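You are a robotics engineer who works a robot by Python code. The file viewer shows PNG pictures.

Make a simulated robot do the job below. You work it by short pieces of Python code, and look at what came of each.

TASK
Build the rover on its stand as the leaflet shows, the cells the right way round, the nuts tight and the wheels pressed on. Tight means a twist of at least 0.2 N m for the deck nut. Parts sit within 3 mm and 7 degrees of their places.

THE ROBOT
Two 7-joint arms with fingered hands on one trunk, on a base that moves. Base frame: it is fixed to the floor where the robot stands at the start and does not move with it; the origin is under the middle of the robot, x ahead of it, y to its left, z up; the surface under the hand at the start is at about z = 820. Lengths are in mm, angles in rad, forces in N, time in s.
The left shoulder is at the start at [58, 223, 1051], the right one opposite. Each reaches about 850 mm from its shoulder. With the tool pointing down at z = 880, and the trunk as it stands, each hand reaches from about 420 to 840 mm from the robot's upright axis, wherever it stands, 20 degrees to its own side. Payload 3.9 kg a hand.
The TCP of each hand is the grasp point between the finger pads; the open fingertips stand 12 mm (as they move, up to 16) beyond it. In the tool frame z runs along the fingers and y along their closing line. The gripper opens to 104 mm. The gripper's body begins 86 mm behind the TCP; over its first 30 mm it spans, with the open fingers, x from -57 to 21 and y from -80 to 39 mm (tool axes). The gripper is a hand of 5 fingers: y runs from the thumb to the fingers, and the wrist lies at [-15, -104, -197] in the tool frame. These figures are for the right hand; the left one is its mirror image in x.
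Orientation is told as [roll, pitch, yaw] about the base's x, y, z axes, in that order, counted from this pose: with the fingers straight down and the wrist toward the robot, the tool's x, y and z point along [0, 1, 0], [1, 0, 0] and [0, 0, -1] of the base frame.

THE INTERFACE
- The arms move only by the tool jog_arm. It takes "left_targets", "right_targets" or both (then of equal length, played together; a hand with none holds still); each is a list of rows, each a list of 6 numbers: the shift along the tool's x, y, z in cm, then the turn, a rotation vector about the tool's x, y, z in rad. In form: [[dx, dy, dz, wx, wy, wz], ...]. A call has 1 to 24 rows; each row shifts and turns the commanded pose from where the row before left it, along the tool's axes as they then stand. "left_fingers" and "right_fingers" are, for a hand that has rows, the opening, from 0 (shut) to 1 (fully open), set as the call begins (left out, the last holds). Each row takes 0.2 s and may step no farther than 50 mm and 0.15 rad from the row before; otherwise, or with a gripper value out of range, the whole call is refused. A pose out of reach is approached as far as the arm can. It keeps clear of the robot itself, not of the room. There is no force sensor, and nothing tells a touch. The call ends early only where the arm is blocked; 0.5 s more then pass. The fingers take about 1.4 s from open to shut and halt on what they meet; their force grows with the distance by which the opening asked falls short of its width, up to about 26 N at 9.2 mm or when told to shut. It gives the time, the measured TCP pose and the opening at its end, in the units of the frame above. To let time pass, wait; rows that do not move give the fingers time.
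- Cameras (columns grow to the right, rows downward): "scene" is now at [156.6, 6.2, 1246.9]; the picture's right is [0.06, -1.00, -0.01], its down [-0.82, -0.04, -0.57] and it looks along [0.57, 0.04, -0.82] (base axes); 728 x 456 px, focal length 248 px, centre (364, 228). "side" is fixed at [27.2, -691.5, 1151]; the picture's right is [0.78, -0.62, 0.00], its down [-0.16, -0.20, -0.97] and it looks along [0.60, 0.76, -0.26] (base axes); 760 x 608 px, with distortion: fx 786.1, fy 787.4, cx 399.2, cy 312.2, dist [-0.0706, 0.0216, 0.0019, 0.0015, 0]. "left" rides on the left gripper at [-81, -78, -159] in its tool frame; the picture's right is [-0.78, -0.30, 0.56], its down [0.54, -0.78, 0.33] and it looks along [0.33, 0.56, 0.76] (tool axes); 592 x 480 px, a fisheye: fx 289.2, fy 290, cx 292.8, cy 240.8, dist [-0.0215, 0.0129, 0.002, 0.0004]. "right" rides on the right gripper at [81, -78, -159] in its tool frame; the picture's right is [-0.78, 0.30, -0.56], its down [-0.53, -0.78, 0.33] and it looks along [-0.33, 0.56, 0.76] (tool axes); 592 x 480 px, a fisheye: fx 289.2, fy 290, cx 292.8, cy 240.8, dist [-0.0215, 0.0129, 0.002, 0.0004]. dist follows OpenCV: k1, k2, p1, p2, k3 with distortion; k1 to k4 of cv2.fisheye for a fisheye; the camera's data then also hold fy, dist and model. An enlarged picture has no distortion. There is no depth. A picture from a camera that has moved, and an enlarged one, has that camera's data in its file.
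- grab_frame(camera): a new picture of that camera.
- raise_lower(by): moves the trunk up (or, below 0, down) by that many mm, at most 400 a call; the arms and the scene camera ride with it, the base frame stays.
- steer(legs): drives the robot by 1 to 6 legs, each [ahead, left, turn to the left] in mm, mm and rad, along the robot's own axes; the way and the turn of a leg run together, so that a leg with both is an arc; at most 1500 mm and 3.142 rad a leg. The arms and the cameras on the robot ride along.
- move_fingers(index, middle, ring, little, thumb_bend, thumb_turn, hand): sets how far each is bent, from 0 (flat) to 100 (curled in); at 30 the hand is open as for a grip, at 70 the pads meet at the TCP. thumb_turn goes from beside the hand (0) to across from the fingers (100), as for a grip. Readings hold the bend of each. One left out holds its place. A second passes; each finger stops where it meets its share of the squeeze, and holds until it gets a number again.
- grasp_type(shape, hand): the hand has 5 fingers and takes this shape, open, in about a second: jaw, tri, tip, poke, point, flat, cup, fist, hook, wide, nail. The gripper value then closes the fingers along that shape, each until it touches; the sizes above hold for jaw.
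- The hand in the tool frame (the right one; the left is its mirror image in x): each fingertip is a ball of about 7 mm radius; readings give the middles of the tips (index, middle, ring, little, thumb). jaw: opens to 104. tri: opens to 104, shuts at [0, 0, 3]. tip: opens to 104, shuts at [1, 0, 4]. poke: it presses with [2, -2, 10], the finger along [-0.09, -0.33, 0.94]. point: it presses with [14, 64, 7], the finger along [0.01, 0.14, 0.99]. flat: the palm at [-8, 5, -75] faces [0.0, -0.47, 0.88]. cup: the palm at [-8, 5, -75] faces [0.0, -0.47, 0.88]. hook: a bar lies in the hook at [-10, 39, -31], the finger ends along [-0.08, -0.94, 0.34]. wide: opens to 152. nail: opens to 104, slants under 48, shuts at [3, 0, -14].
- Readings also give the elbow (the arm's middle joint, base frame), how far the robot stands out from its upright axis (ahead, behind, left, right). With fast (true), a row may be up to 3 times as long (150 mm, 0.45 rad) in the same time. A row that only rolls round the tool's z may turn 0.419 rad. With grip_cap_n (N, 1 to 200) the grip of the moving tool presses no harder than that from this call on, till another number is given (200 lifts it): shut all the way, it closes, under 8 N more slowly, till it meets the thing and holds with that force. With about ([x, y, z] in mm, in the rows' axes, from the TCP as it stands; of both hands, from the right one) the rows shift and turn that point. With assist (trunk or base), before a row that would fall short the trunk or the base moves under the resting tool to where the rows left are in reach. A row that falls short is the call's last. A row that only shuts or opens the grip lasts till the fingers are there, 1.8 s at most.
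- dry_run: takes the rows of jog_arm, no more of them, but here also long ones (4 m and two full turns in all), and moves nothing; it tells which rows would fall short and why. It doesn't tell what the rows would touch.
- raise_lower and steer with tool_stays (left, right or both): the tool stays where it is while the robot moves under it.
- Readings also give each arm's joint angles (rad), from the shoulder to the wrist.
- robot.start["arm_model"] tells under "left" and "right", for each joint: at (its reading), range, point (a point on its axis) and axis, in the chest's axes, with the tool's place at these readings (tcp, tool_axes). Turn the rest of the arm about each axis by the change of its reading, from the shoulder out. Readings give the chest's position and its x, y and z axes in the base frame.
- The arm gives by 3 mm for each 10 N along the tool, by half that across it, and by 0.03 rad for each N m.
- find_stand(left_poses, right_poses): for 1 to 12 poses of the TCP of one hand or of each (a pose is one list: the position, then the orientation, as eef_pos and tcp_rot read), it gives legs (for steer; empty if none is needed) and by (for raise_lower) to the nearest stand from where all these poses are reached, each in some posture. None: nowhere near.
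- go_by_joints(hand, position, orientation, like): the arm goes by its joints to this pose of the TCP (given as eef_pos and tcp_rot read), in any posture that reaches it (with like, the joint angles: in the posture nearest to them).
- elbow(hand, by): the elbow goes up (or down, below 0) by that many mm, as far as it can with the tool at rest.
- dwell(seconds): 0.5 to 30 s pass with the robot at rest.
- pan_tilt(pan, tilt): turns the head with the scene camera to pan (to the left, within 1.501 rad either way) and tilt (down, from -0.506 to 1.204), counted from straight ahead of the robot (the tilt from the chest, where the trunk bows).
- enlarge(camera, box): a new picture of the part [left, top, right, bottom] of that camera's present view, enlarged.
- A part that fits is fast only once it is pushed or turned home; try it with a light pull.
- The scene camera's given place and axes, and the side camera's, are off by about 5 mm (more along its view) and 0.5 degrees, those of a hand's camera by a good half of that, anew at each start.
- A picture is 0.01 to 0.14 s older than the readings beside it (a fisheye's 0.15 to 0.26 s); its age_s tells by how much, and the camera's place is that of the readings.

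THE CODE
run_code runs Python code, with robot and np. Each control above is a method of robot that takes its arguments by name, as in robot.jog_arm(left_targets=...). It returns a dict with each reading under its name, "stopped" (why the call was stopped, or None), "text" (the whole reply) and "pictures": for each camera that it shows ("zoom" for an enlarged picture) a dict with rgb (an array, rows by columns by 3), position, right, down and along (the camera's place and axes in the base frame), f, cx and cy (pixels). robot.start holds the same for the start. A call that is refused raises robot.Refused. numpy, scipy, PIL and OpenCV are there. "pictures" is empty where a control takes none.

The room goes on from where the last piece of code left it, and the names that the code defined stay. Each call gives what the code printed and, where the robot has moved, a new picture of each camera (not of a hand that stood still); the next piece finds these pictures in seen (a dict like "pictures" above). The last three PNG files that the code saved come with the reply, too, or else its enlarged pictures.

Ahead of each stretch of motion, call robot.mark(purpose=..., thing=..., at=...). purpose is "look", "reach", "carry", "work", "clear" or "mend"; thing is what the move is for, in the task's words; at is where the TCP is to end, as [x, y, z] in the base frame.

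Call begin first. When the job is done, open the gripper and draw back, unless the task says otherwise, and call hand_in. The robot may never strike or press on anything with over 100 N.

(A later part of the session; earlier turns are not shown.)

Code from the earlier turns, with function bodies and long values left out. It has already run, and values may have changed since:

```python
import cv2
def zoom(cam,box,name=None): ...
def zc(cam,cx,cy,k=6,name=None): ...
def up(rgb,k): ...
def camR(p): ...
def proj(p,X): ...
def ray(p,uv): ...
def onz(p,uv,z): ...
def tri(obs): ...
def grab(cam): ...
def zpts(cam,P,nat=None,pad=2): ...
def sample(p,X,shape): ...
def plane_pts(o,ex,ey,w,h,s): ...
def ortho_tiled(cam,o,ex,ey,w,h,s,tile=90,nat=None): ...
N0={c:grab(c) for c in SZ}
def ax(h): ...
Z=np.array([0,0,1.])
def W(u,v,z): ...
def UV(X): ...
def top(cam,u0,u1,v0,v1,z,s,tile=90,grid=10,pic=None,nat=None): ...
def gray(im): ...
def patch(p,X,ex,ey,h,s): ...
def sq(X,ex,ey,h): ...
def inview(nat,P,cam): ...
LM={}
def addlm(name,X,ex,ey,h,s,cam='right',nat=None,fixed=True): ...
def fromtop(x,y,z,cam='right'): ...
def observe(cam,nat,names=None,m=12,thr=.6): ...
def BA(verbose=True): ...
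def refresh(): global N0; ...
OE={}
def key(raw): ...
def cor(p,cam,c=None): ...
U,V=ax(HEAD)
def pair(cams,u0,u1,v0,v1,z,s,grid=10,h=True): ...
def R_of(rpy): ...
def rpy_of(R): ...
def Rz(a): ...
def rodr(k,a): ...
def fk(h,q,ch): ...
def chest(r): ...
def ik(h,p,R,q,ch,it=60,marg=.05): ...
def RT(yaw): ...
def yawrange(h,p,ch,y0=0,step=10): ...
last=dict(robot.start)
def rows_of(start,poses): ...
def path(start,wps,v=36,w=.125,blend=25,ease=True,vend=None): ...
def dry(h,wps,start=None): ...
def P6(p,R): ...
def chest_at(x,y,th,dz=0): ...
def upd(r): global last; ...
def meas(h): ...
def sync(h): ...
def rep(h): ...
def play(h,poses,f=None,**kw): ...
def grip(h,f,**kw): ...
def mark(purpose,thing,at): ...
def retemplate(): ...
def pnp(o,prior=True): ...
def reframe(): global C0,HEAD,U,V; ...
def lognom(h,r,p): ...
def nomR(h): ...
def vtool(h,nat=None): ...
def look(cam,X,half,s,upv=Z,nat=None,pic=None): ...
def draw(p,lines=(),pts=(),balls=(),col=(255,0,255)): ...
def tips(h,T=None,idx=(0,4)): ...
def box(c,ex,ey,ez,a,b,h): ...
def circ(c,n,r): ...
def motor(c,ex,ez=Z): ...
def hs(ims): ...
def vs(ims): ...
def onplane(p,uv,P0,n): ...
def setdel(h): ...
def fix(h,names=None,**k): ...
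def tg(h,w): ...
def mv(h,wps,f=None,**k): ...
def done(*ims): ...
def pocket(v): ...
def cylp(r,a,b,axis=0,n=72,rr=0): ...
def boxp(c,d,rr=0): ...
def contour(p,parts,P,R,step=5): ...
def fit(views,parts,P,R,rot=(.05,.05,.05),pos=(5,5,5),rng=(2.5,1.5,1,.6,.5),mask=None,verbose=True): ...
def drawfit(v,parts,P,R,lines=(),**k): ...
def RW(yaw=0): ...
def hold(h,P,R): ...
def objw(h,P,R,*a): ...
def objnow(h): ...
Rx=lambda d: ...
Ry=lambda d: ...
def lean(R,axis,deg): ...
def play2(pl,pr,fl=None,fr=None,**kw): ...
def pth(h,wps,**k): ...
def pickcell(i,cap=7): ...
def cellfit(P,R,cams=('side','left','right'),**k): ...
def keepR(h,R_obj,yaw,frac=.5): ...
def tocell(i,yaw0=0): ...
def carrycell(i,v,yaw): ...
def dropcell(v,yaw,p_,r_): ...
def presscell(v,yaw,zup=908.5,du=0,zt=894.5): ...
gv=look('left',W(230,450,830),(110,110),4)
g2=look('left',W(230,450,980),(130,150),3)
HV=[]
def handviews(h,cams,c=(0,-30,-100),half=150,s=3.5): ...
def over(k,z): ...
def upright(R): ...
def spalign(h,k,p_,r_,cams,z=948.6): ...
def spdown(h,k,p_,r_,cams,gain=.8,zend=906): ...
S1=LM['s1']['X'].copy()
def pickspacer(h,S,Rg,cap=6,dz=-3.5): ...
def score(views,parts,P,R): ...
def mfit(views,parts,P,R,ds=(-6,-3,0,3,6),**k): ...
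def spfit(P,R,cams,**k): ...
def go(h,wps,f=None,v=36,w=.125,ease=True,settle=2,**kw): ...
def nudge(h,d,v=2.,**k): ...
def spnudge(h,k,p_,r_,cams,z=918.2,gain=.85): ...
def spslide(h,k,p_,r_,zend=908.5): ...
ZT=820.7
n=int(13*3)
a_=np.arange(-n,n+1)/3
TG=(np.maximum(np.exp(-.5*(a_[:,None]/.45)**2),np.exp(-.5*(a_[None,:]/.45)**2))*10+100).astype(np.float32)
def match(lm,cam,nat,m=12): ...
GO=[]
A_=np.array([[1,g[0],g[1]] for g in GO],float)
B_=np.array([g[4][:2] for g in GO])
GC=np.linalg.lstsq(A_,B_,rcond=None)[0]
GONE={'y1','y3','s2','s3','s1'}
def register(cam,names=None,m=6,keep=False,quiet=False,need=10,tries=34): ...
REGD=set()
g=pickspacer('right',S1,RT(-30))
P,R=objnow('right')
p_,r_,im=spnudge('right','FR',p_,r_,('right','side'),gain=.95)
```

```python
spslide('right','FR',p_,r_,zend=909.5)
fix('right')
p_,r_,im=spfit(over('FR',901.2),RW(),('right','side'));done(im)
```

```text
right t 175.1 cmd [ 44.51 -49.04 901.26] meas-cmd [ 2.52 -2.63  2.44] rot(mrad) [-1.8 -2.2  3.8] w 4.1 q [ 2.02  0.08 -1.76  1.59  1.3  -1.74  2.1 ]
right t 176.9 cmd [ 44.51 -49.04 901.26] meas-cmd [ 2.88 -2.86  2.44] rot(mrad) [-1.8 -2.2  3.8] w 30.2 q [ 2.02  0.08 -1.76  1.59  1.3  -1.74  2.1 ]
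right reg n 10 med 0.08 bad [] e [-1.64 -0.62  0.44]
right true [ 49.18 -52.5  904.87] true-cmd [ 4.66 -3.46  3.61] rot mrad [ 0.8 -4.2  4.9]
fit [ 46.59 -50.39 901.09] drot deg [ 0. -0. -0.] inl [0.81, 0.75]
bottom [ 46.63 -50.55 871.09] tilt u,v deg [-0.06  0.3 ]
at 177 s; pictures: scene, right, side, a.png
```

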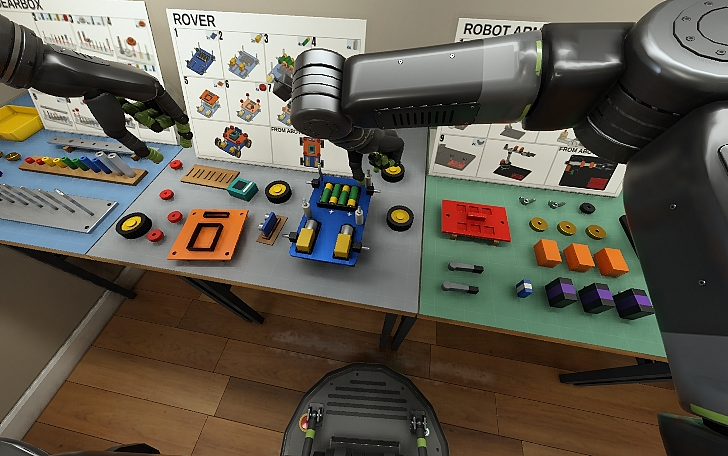

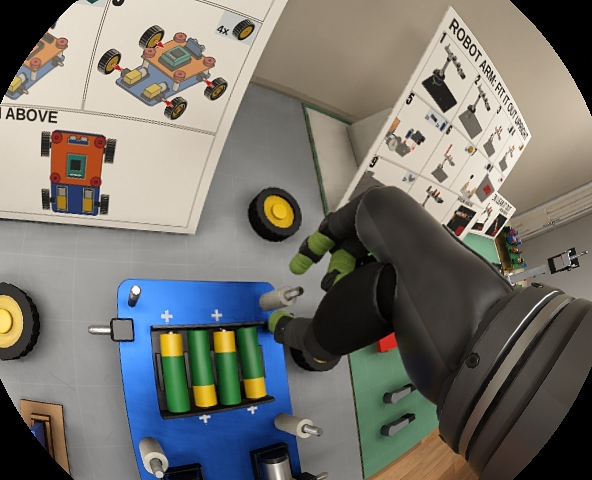

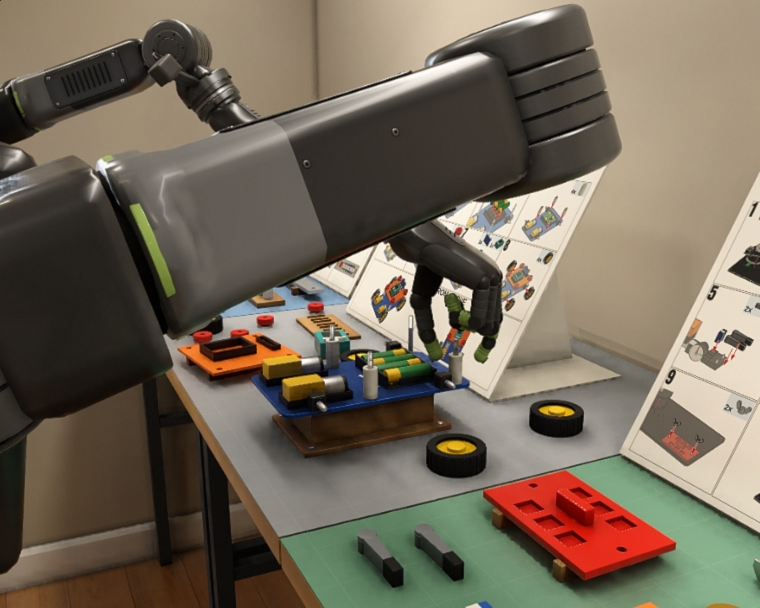

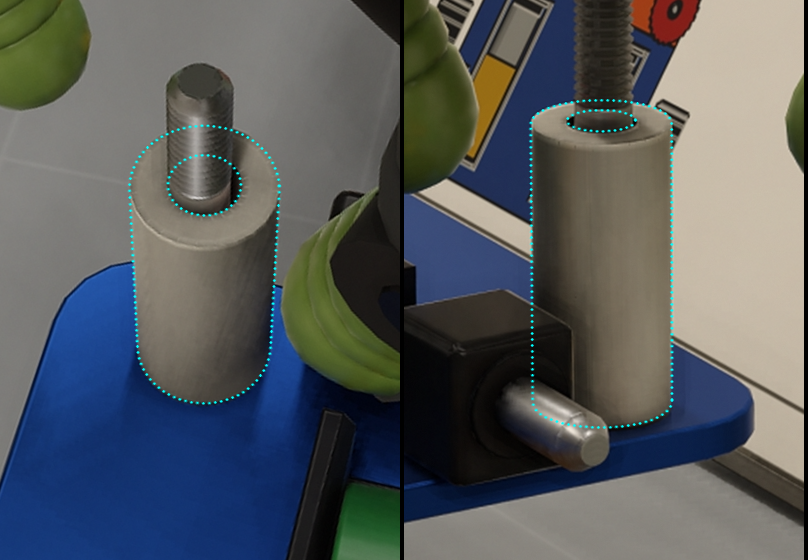

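```python
o=handviews('right',['side','left','scene'],s=3)
def mirror(t):
    if t['h']=='left': return t
    m=np.array([-1,1,1.]);q=dict(t);q['position']=t['position']*m;q['right']=-t['right']*m;q['down']=t['down']*m;q['along']=t['along']*m
    q['rgb']=t['rgb'][:,::-1].copy();q['cx']=t['rgb'].shape[1]-1-t['cx'];return q
HM=[mirror(t) for t in HV]
for i,t in enumerate(HM): print(i,t['h'],t['along'],t['w'])
th=[cv2.resize(t['rgb'],(450,450),interpolation=cv2.INTER_AREA) for t in HM]
done(vs([hs(th[:4]),hs(th[4:8]),hs(th[8:])]))
```

```text
0 left [-0.19 -0.8   0.57] 42.9
1 left [-0.37 -0.51  0.78] 42.9
2 left [ 0.4  -0.65  0.65] 30.0
3 left [ 0.96 -0.27  0.04] 28.0
4 left [0.95 0.03 0.3 ] 28.0
5 right [-0.99 -0.02  0.13] 4.3
6 right [0.35 0.86 0.36] 4.3
7 right [-0.98 -0.02  0.19] 30.2
8 right [0.33 0.82 0.47] 30.2
9 right [-0.54  0.61  0.58] 30.2
at 177 s; pictures: a.png
```

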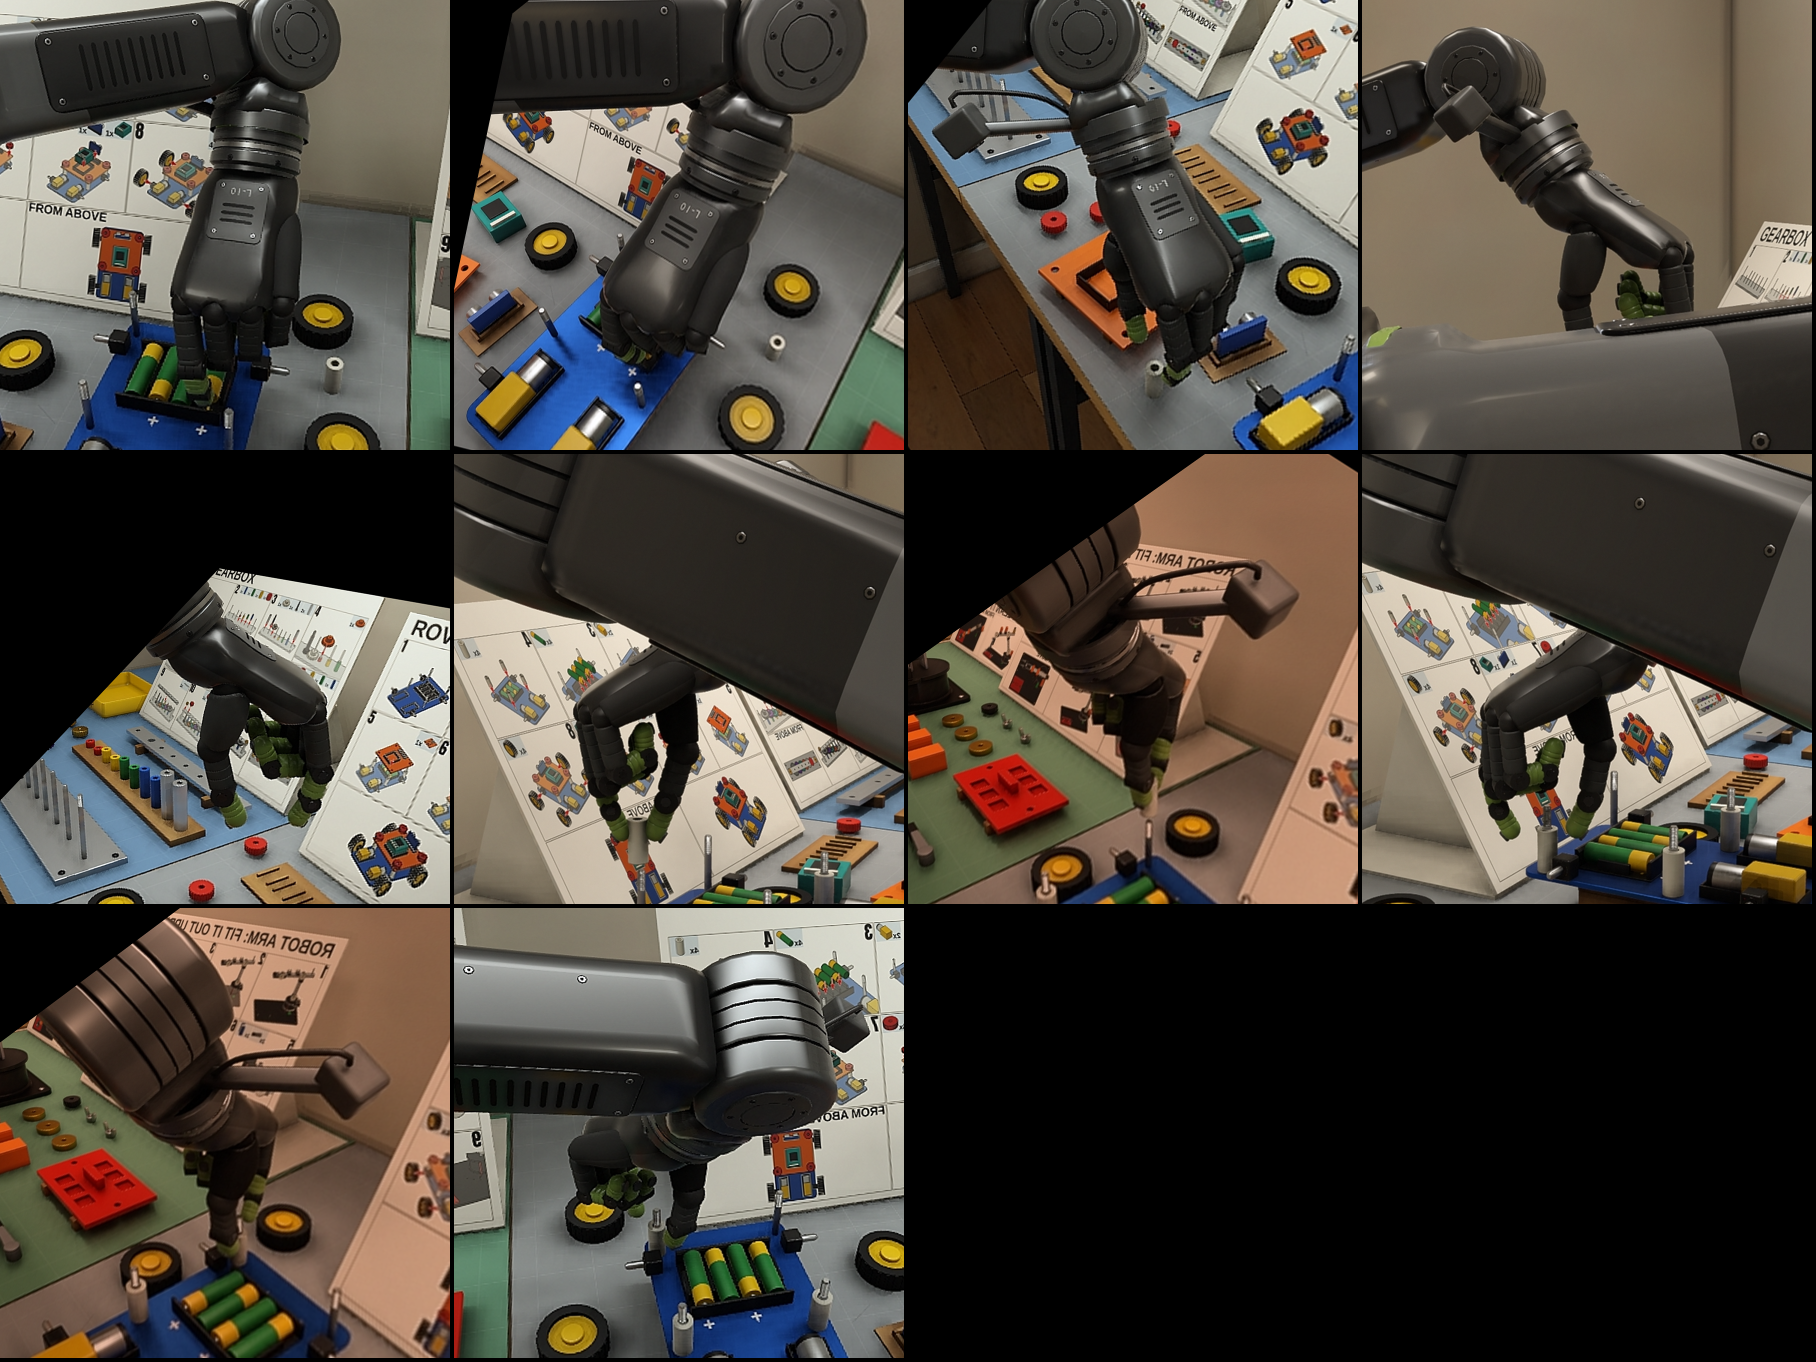

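```python
WC=np.array([15,-104,-197.]);AX=np.array([0,.602,.799]);NB=np.array([0,.799,-.602]);EX=np.array([1.,0,0])
def fib(n):
    i=np.arange(n)+.5;z=1-2*i/n;t=np.pi*(1+5**.5)*i;return np.c_[np.sqrt(1-z*z)*np.cos(t),np.sqrt(1-z*z)*np.sin(t),z]
FB=fib(120)
def sph(*L): return np.vstack([np.array(l[:3],float)+l[3]*FB for l in L])
def ring(s,r):
    t=np.linspace(0,2*np.pi,40,endpoint=False)[:,None];return WC+s*AX+r*(np.cos(t)*EX+np.sin(t)*NB)
ca=np.array([.333,.557,.761]);cr=np.array([-.777,-.296,.556]);cd=np.cross(ca,cr);cc=np.array([-81,-78,-159.])
def handmodel():
    return dict(
     flange=np.vstack([ring(48,33),ring(62,33),ring(85,30)]),
     palm=sph((0,-45,-122,16),(30,-45,-122,16),(-9,22,-76,11),(9,25,-78,11),(27,22,-78,11),(-6,-20,-106,14),(32,-20,-106,14)),
     hypo=sph((40,-30,-108,11),(45,17,-75,10)),
     index=sph((-10,27,-70,9),(-5,31,-31,8.5)),index2=sph((-5,31,-31,8.5),(-2,29,-11,7.5)),index3=sph((-2,29,-11,7.5),(0,22,4,7)),
     curl=sph((9,28,-72,8.5),(26,26,-72,8.5),(44,20,-70,8),(9,28,-30,8.5),(26,26,-34,8.5),(42,17,-42,8),(9,4,-29,8),(25,1,-37,8),(39,-4,-46,8),(36,-8,-61,7),(9,-4,-47,7)),
     thumb=sph((0,-34,-92,13),(0,-38,-62,13)),thumb2=sph((0,-39,-52,10),(0,-34,-18,9.5)),thumb3=sph((0,-34,-18,9.5),(0,-23,2.5,8.3)),
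     cam=np.array([cc+i*16*cr+j*16*cd-k*ca for i in(-1,1) for j in(-1,1) for k in(0,28)]),
     stalk=sph((*(cc-14*ca),7),(*(WC+42*AX-20*EX),7)),
     wrist=sph((*WC,47)))
def drawhand(t,M):
    im=cv2.convertScaleAbs(t['rgb'],alpha=1.5,beta=10)
    for q in M.values():
        uv=proj(t,q).astype(np.float32);h=cv2.convexHull(uv).reshape(-1,2);cv2.polylines(im,[np.round(h*16).astype(np.int32)],True,(0,255,255),1,cv2.LINE_AA,4)
    return im
M=handmodel();rs=lambda im:cv2.resize(im,(900,900),interpolation=cv2.INTER_AREA)
done(hs([rs(drawhand(HM[i],M)) for i in(0,3)]),hs([rs(drawhand(HM[i],M)) for i in(2,8)]),hs([rs(drawhand(HM[i],M)) for i in(4,9)]))
```

```text
at 177 s; pictures: a.png, b.png, c.png
```

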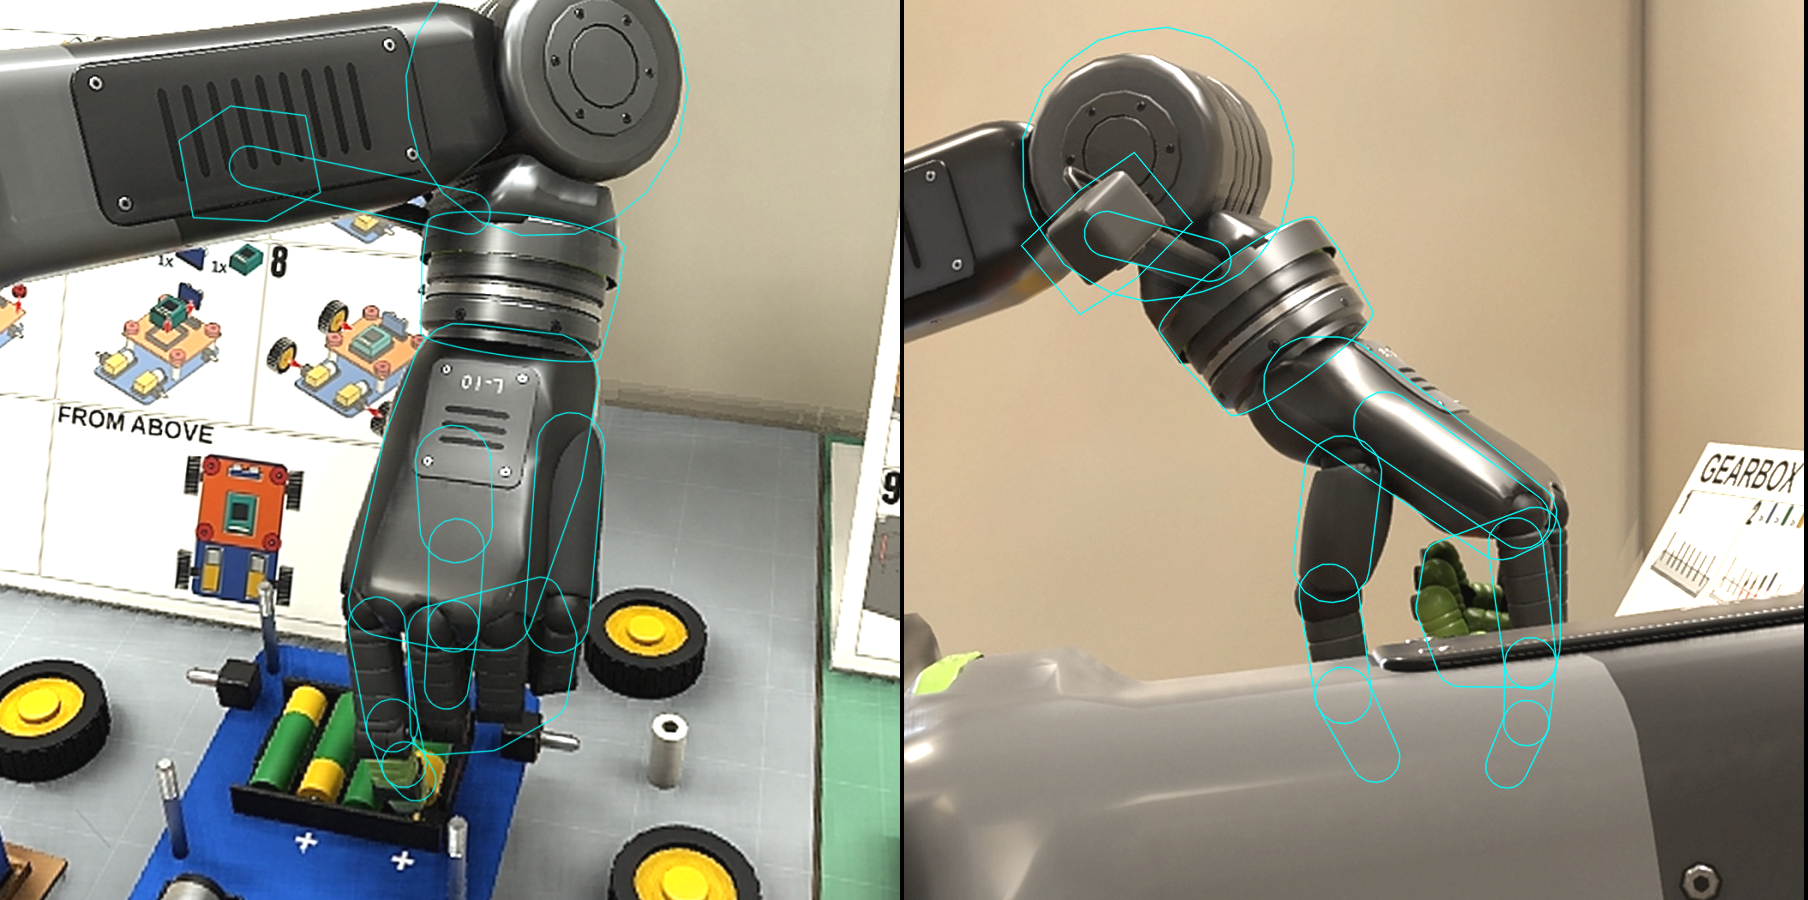

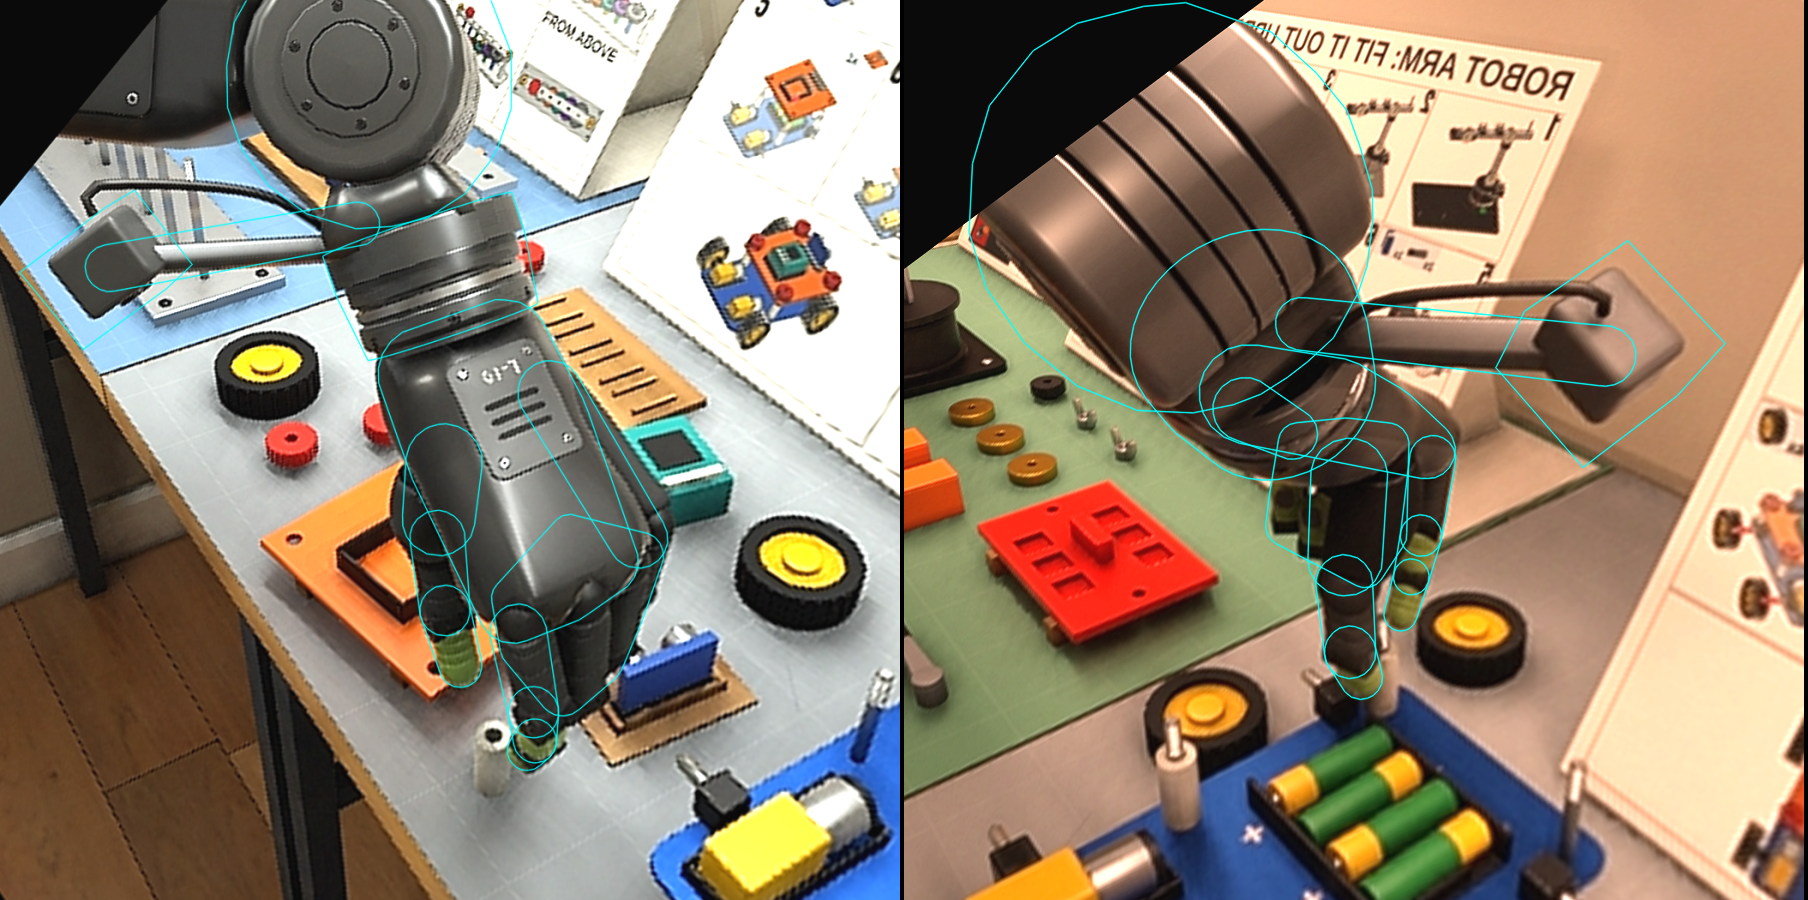

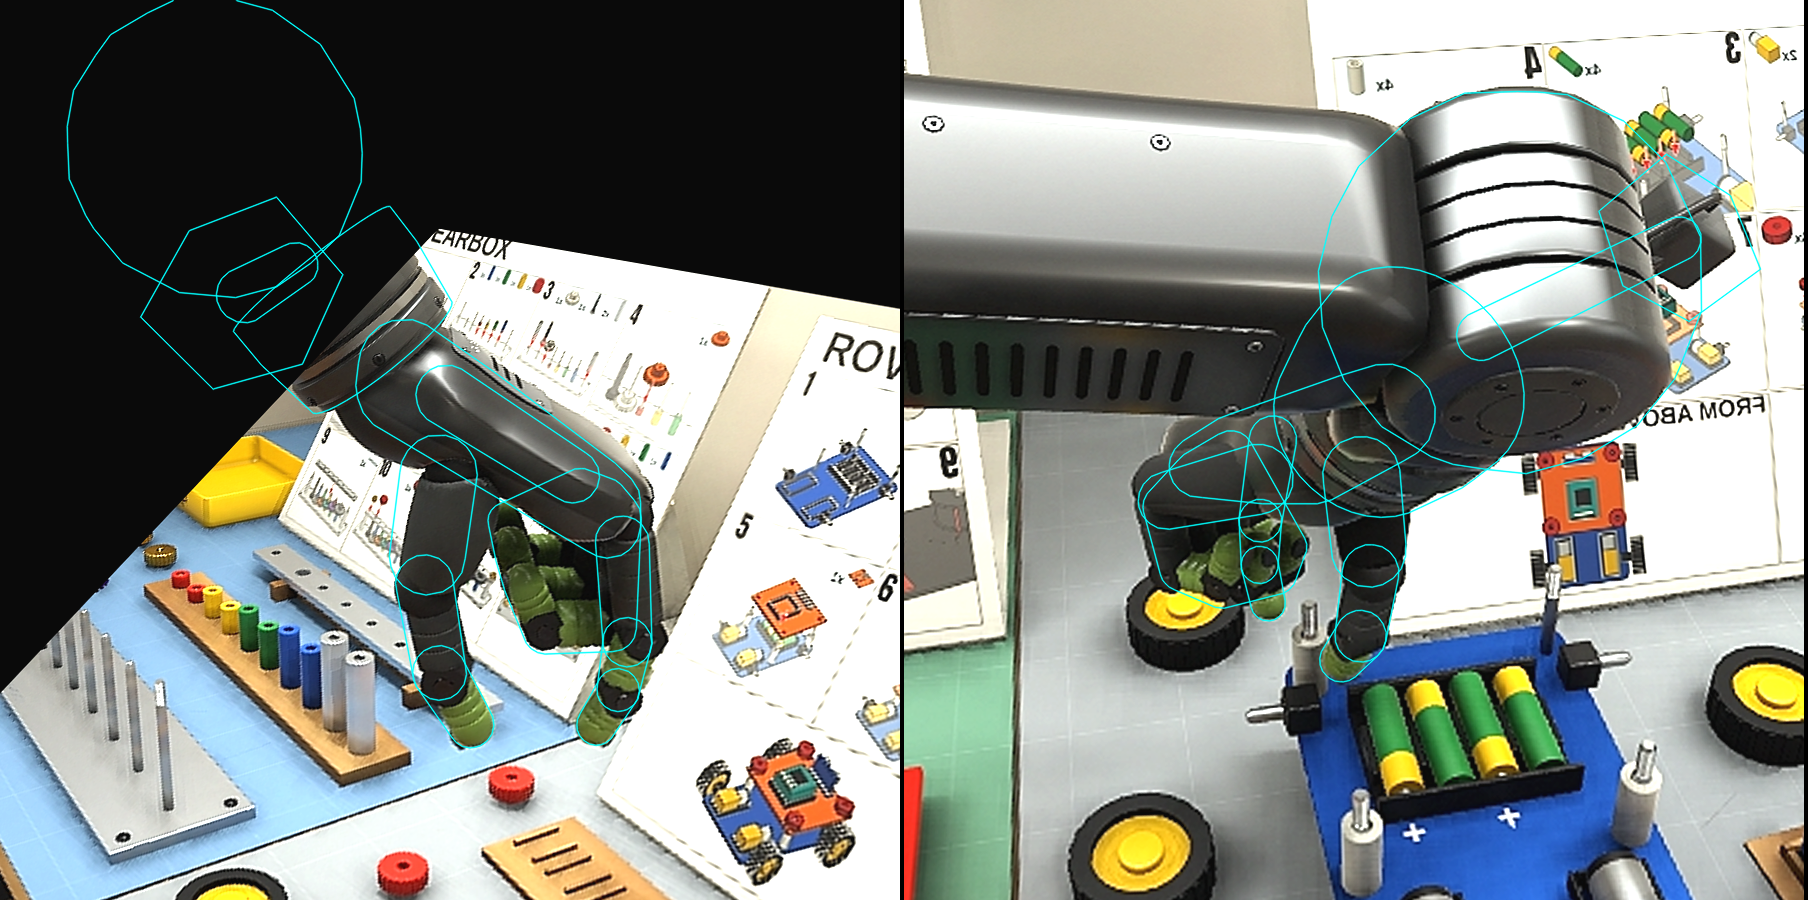

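```python
Lp=UV(np.array([LM[n]['X'] for n in LM if n[0]=='L']));cf=np.linalg.lstsq(np.c_[np.ones(len(Lp)),Lp[:,2]-822,Lp[:,1]-413],Lp[:,0],rcond=None)[0];print('rover plane',cf)
def leafl(u0,v0,v1,L=305):
    s=np.array([np.sin(np.radians(30)),0,np.cos(np.radians(30))]);a=np.array([u0+.577*5,0,827.])
    return np.array([W(*(a+[0,v0,0])),W(*(a+L*s+[0,v0,0])),W(*(a+L*s+[0,v1,0])),W(*(a+[0,v1,0])),W(*(a+[0,v0,0]))])
L=[leafl(cf[0],-8,413),leafl(cf[0]+38.3,491.8,900)]
register('scene');register('left')
done(hs([draw(look('scene',W(230,450,965),(110,170),3),L),draw(look('left',W(230,450,965),(110,170),3),L)]),draw(look('side',W(230,200,965),(300,190),2.4),L),hs([draw(gv,L),draw(g2,L)]))
```

```text
rover plane [112.57   0.58  -0.  ]
at 177 s; pictures: a.png, b.png, c.png
```

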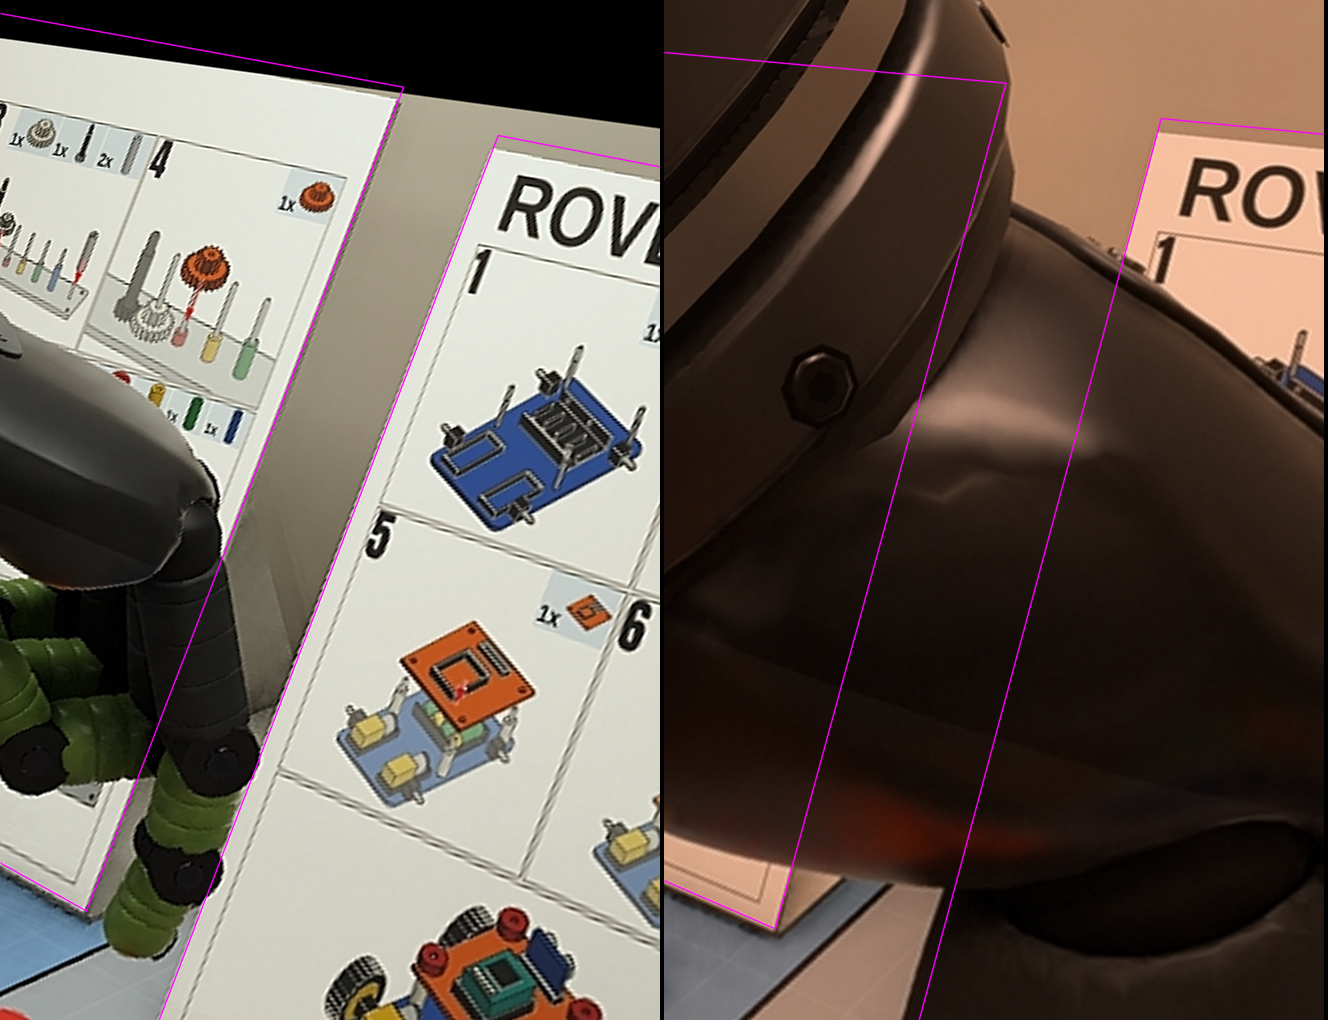

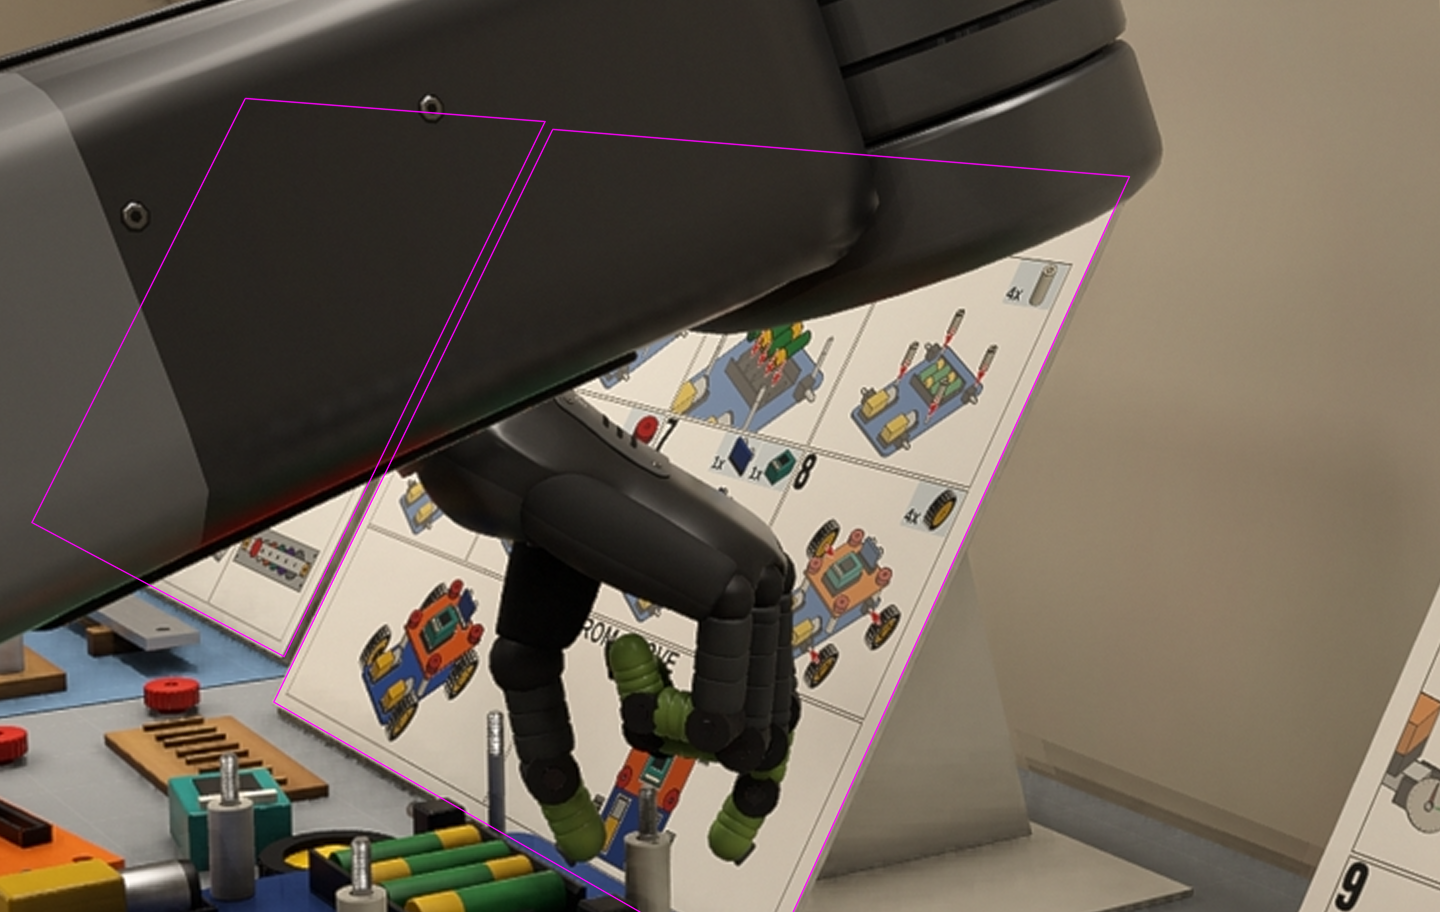

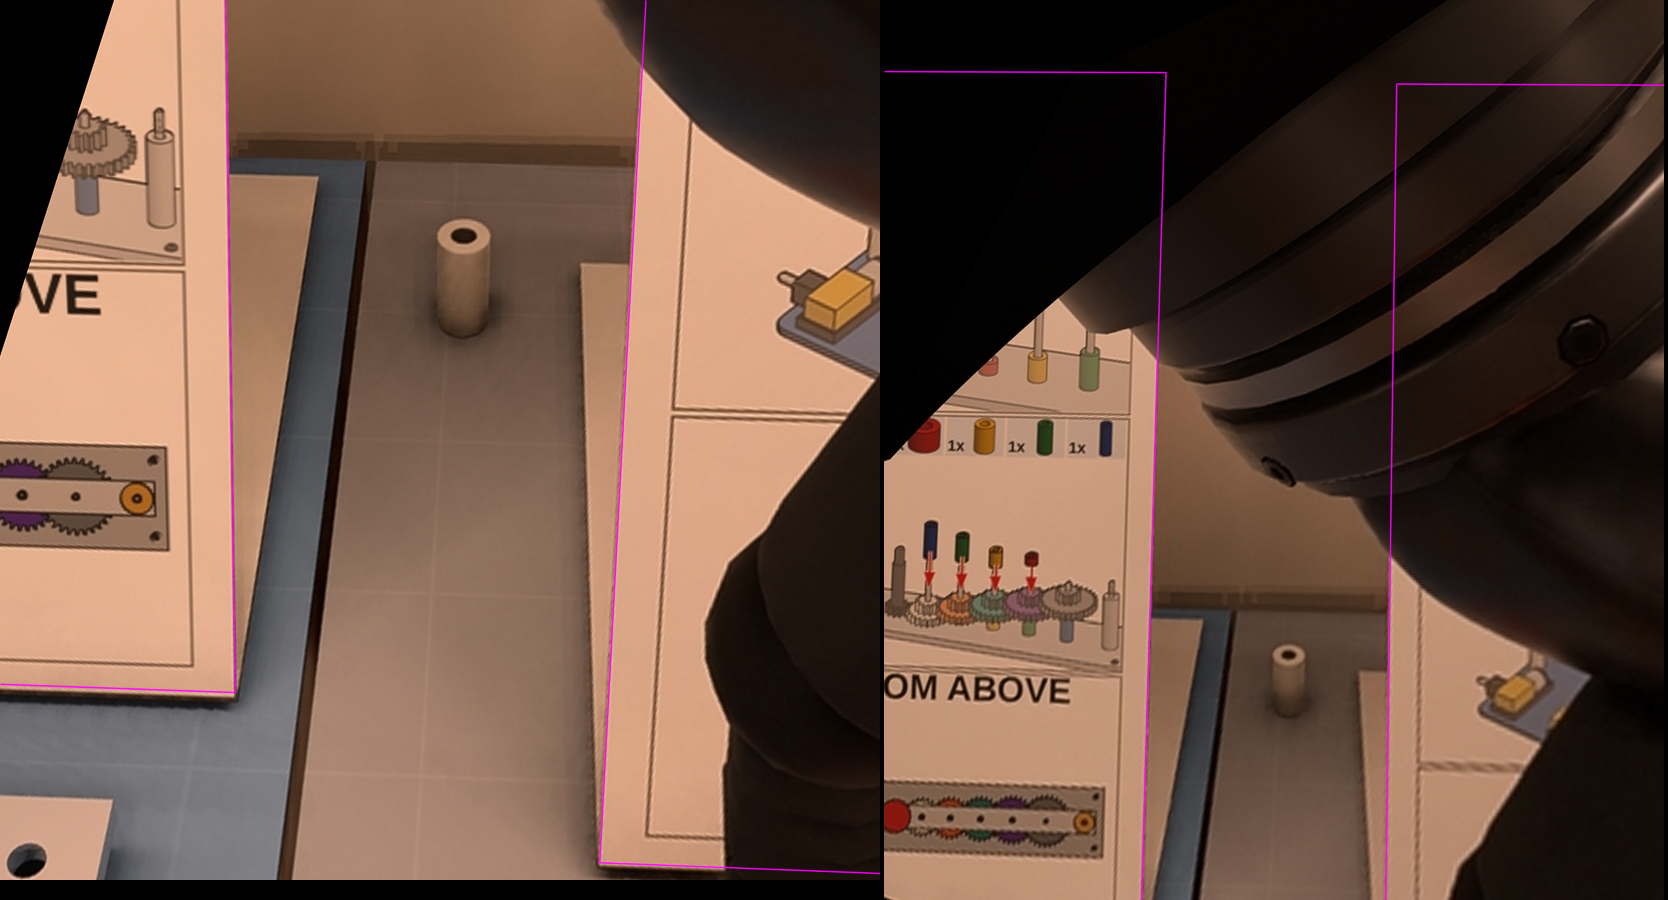

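```python
from scipy.spatial import ConvexHull
def handmodel():
    return dict(
     flange=np.vstack([ring(44,32),ring(62,32),ring(86,29)]),
     palm=sph((1,-46,-120,17),(30,-46,-120,17),(-10,22,-76,11.5),(10,24,-82,13),(27,21,-82,13),(-5,-18,-108,15),(32,-18,-108,15),(12,-30,-122,14)),
     hypo=sph((41,-30,-108,12),(45.5,17,-76,11)),
     index=sph((-10,28,-70,9.5),(-5,34,-31,9)),index2=sph((-5,34,-31,9),(-2,31,-11,8)),index3=sph((-2,31,-11,8),(0,22,4,8)),
     curl=sph((9,30,-72,9),(26,27,-72,9),(45,20,-70,9),(9,30,-30,9),(26,27,-34,9),(43,18,-42,8.5),(9,4,-29,8),(25,1,-37,8),(39,-4,-46,8),(36,-8,-61,7),(9,-4,-47,7)),
     thumb=sph((0,-33,-92,14),(0,-37,-64,14)),thumb2=sph((0,-39,-52,10.5),(0,-34,-18,10)),thumb3=sph((0,-34,-18,10),(0,-23,2.5,9)),
     cam=np.array([cc+i*13*cr+j*13*cd-k*ca for i in(-1,1) for j in(-1,1) for k in(-1,26)]),
     stalk=sph((*(cc-14*ca),7),(*(WC+50*AX-20*EX),7)),
     wrist=sph((*WC,48)))
def surf(q,d=3.):
    H=ConvexHull(q);out=[q[H.vertices]]
    for s in H.simplices:
        a,b,c=q[s];n=int(max(np.linalg.norm(b-a),np.linalg.norm(c-a),np.linalg.norm(c-b))/d)+1
        if n>1:
            i,j=np.meshgrid(np.arange(n+1),np.arange(n+1));m=i+j<=n;out.append(a+(i[m]/n)[:,None]*(b-a)+(j[m]/n)[:,None]*(c-a))
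    P=np.vstack(out);_,k=np.unique(np.round(P/d*1.3).astype(int),axis=0,return_index=True);return P[k]
M=handmodel();HP={k:surf(q) for k,q in M.items()};HL=np.concatenate([[k]*len(q) for k,q in HP.items()]);HPTS={'left':np.vstack(list(HP.values()))};HPTS['right']=HPTS['left']*[-1,1,1];print(len(HL))
def sdbox(Q,c,half,R=None):
    d=Q-c
    if R is not None: d=d@R
    d=np.abs(d)-half;return np.linalg.norm(np.maximum(d,0),axis=1)+np.minimum(d.max(1),0)
sL=np.array([.5,0,.866]);nL=np.array([.866,0,-.5]);RL_=np.array([sL,[0,1,0],nL]).T
def board(u0,v0,v1): return (np.array([u0+2.9,(v0+v1)/2,827])+148*sL+3*nL,np.array([152,(v1-v0)/2,3.]),RL_)
OBS={'rover':board(112.6,-8,413.2),'gear':board(150.9,491.6,912),'wall':(np.array([460,300,1000.]),np.array([100,1500,900.]),None),
     'table':(np.array([100,300,771.]),np.array([275,1500,50.]),None),'foot1':(np.array([212,202,822.]),np.array([96,211,2.5]),None),'foot2':(np.array([250,702,822.]),np.array([96,211,2.5]),None),
     'green':board(150.,-600,-181)}
def clear(h,P,R,obs=OBS,det=False,skip=()):
    Q=UV(P+HPTS[h]@R.T);out={}
    for k,(c,hf,Rb) in obs.items():
        if k in skip: continue
        d=sdbox(Q,c,hf,Rb);i=d.argmin();out[k]=(round(float(d[i]),1),str(HL[i]))
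    return out if det else min(v[0] for v in out.values())
def RG(yaw,roll,pitch): return RT(yaw)@Ry(roll)@Rx(pitch)
print(RG(0,0,10)[:,2]@U,RG(0,10,0)[:,2]@V)
S4=W(285.9,446.2,850.7);res=[]
for h in('left','right'):
  for pitch in(0,-6,-12):
    best=None
    for yaw in range(-60,61,5):
        for roll in range(-45,46,3):
            R=RG(yaw,roll,pitch);P=S4-7*Z-3*R[:,2];c=clear(h,P,R,skip=('table','green','wall'))
            if best is None or c>best[0]: best=(c,yaw,roll,clear(h,P,R,det=True))
    print(h,pitch,best)
done()
```

```text
21247
-0.17364817766693033 0.17364817766693033
left 0 (16.9, 45, 42, {'rover': (17.4, 'wrist'), 'gear': (76.2, 'curl'), 'wall': (-7.3, 'cam'), 'table': (14.1, 'index3'), 'foot1': (16.9, 'thumb3'), 'foot2': (26.2, 'index3'), 'green': (420.3, 'wrist')})
left -6 (15.2, 50, 42, {'rover': (17.4, 'wrist'), 'gear': (74.5, 'curl'), 'wall': (-6.3, 'cam'), 'table': (12.4, 'thumb3'), 'foot1': (15.2, 'thumb3'), 'foot2': (27.0, 'index3'), 'green': (411.5, 'wrist')})
left -12 (14.0, -50, 42, {'rover': (14.0, 'palm'), 'gear': (14.2, 'palm'), 'wall': (54.1, 'index3'), 'table': (10.6, 'thumb3'), 'foot1': (18.5, 'index3'), 'foot2': (21.3, 'thumb3'), 'green': (572.0, 'index')})
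right 0 (15.9, 50, 45, {'rover': (17.3, 'cam'), 'gear': (99.0, 'thumb3'), 'wall': (-23.3, 'wrist'), 'table': (14.1, 'index3'), 'foot1': (15.9, 'thumb3'), 'foot2': (25.2, 'index3'), 'green': (408.8, 'wrist')})
right -6 (16.9, -60, -45, {'rover': (103.0, 'curl'), 'gear': (18.6, 'wrist'), 'wall': (-42.5, 'cam'), 'table': (12.5, 'thumb3'), 'foot1': (16.9, 'index3'), 'foot2': (20.3, 'thumb3'), 'green': (610.5, 'curl')})
right -12 (12.7, 60, 45, {'rover': (14.0, 'cam'), 'gear': (100.9, 'thumb3'), 'wall': (-17.4, 'wrist'), 'table': (10.8, 'thumb3'), 'foot1': (12.7, 'thumb3'), 'foot2': (26.9, 'index3'), 'green': (396.8, 'wrist')})
at 177 s; pictures: a.png
```

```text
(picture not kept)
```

```python
HS={h:HPTS[h][::4] for h in HPTS}
def cl(h,P,R,pts=None):
    Q=UV(P+(HS[h] if pts is None else pts)@R.T)
    return min(sdbox(Q,*OBS['rover']).min(),sdbox(Q,*OBS['gear']).min(),sdbox(Q,*OBS['wall']).min(),sdbox(Q,*OBS['table']).min()+5,sdbox(Q,*OBS['foot1']).min()+3,sdbox(Q,*OBS['foot2']).min()+3)
cand=[]
for h in('left','right'):
  for pitch in(0,-5):
    for yaw in range(-80,81,5):
        for roll in range(-55,56,3):
            R=RG(yaw,roll,pitch);P=S4-7*Z-3*R[:,2];c=cl(h,P,R)
            if c>6: cand.append((c,h,yaw,roll,pitch))
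cand.sort(reverse=True);print(len(cand))
out=[]
for c,h,yaw,roll,pitch in cand[:60]:
    R=RG(yaw,roll,pitch);P=S4-7*Z-3*R[:,2];best=None
    for dv in(-.15,-.1,-.05,0,.05,.1,.15):
        for el in(25,45):
            d=-np.cos(np.radians(el))*U+np.sin(np.radians(el))*Z+dv*V
            m=min(cl(h,P+18*Z*min(s/10,1)+s*d,R) for s in range(0,200,10))
            if best is None or m>best[0]: best=(m,dv,el)
    out.append((round(best[0],1),round(c,1),h,yaw,roll,pitch,best[1:]))
for x in sorted(out,reverse=True)[:20]: print(x)
done()
```

```text
151
(np.float64(0.9), np.float64(9.5), 'left', -25, 14, 0, (0.15, 25))
(np.float64(0.6), np.float64(10.6), 'right', -5, -7, 0, (0.15, 45))
(np.float64(0.1), np.float64(10.2), 'right', -5, -7, -5, (0.15, 25))
(np.float64(-0.6), np.float64(9.9), 'left', -25, 17, -5, (0.15, 45))
(np.float64(-2.5), np.float64(9.9), 'right', -10, -4, -5, (0.15, 45))
(np.float64(-2.6), np.float64(10.6), 'left', -30, 20, -5, (0.15, 45))
(np.float64(-2.8), np.float64(11.5), 'left', -45, 29, -5, (0.15, 25))
(np.float64(-2.8), np.float64(10.9), 'left', -65, 38, 0, (0.15, 45))
(np.float64(-2.9), np.float64(15.0), 'left', -65, 50, -5, (0.15, 25))
(np.float64(-2.9), np.float64(14.7), 'left', -60, 44, -5, (0.1, 25))
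(np.float64(-2.9), np.float64(14.4), 'left', -65, 41, 0, (0.15, 25))
(np.float64(-2.9), np.float64(14.3), 'left', -60, 38, 0, (0.15, 25))
(np.float64(-2.9), np.float64(14.1), 'right', -70, 47, -5, (0.15, 45))
(np.float64(-2.9), np.float64(14.0), 'right', -75, 44, 0, (0.15, 25))
(np.float64(-2.9), np.float64(13.4), 'left', -55, 38, -5, (0.1, 25))
(np.float64(-2.9), np.float64(13.1), 'right', -75, 47, 0, (0.1, 25))
(np.float64(-2.9), np.float64(12.9), 'left', -60, 35, 0, (0.1, 45))
(np.float64(-2.9), np.float64(12.0), 'right', -75, 41, 0, (0.1, 45))
(np.float64(-2.9), np.float64(11.5), 'left', -35, 23, -5, (0.15, 25))
(np.float64(-2.9), np.float64(10.8), 'right', -70, 50, -5, (0.15, 25))
at 177 s; pictures: a.png
```

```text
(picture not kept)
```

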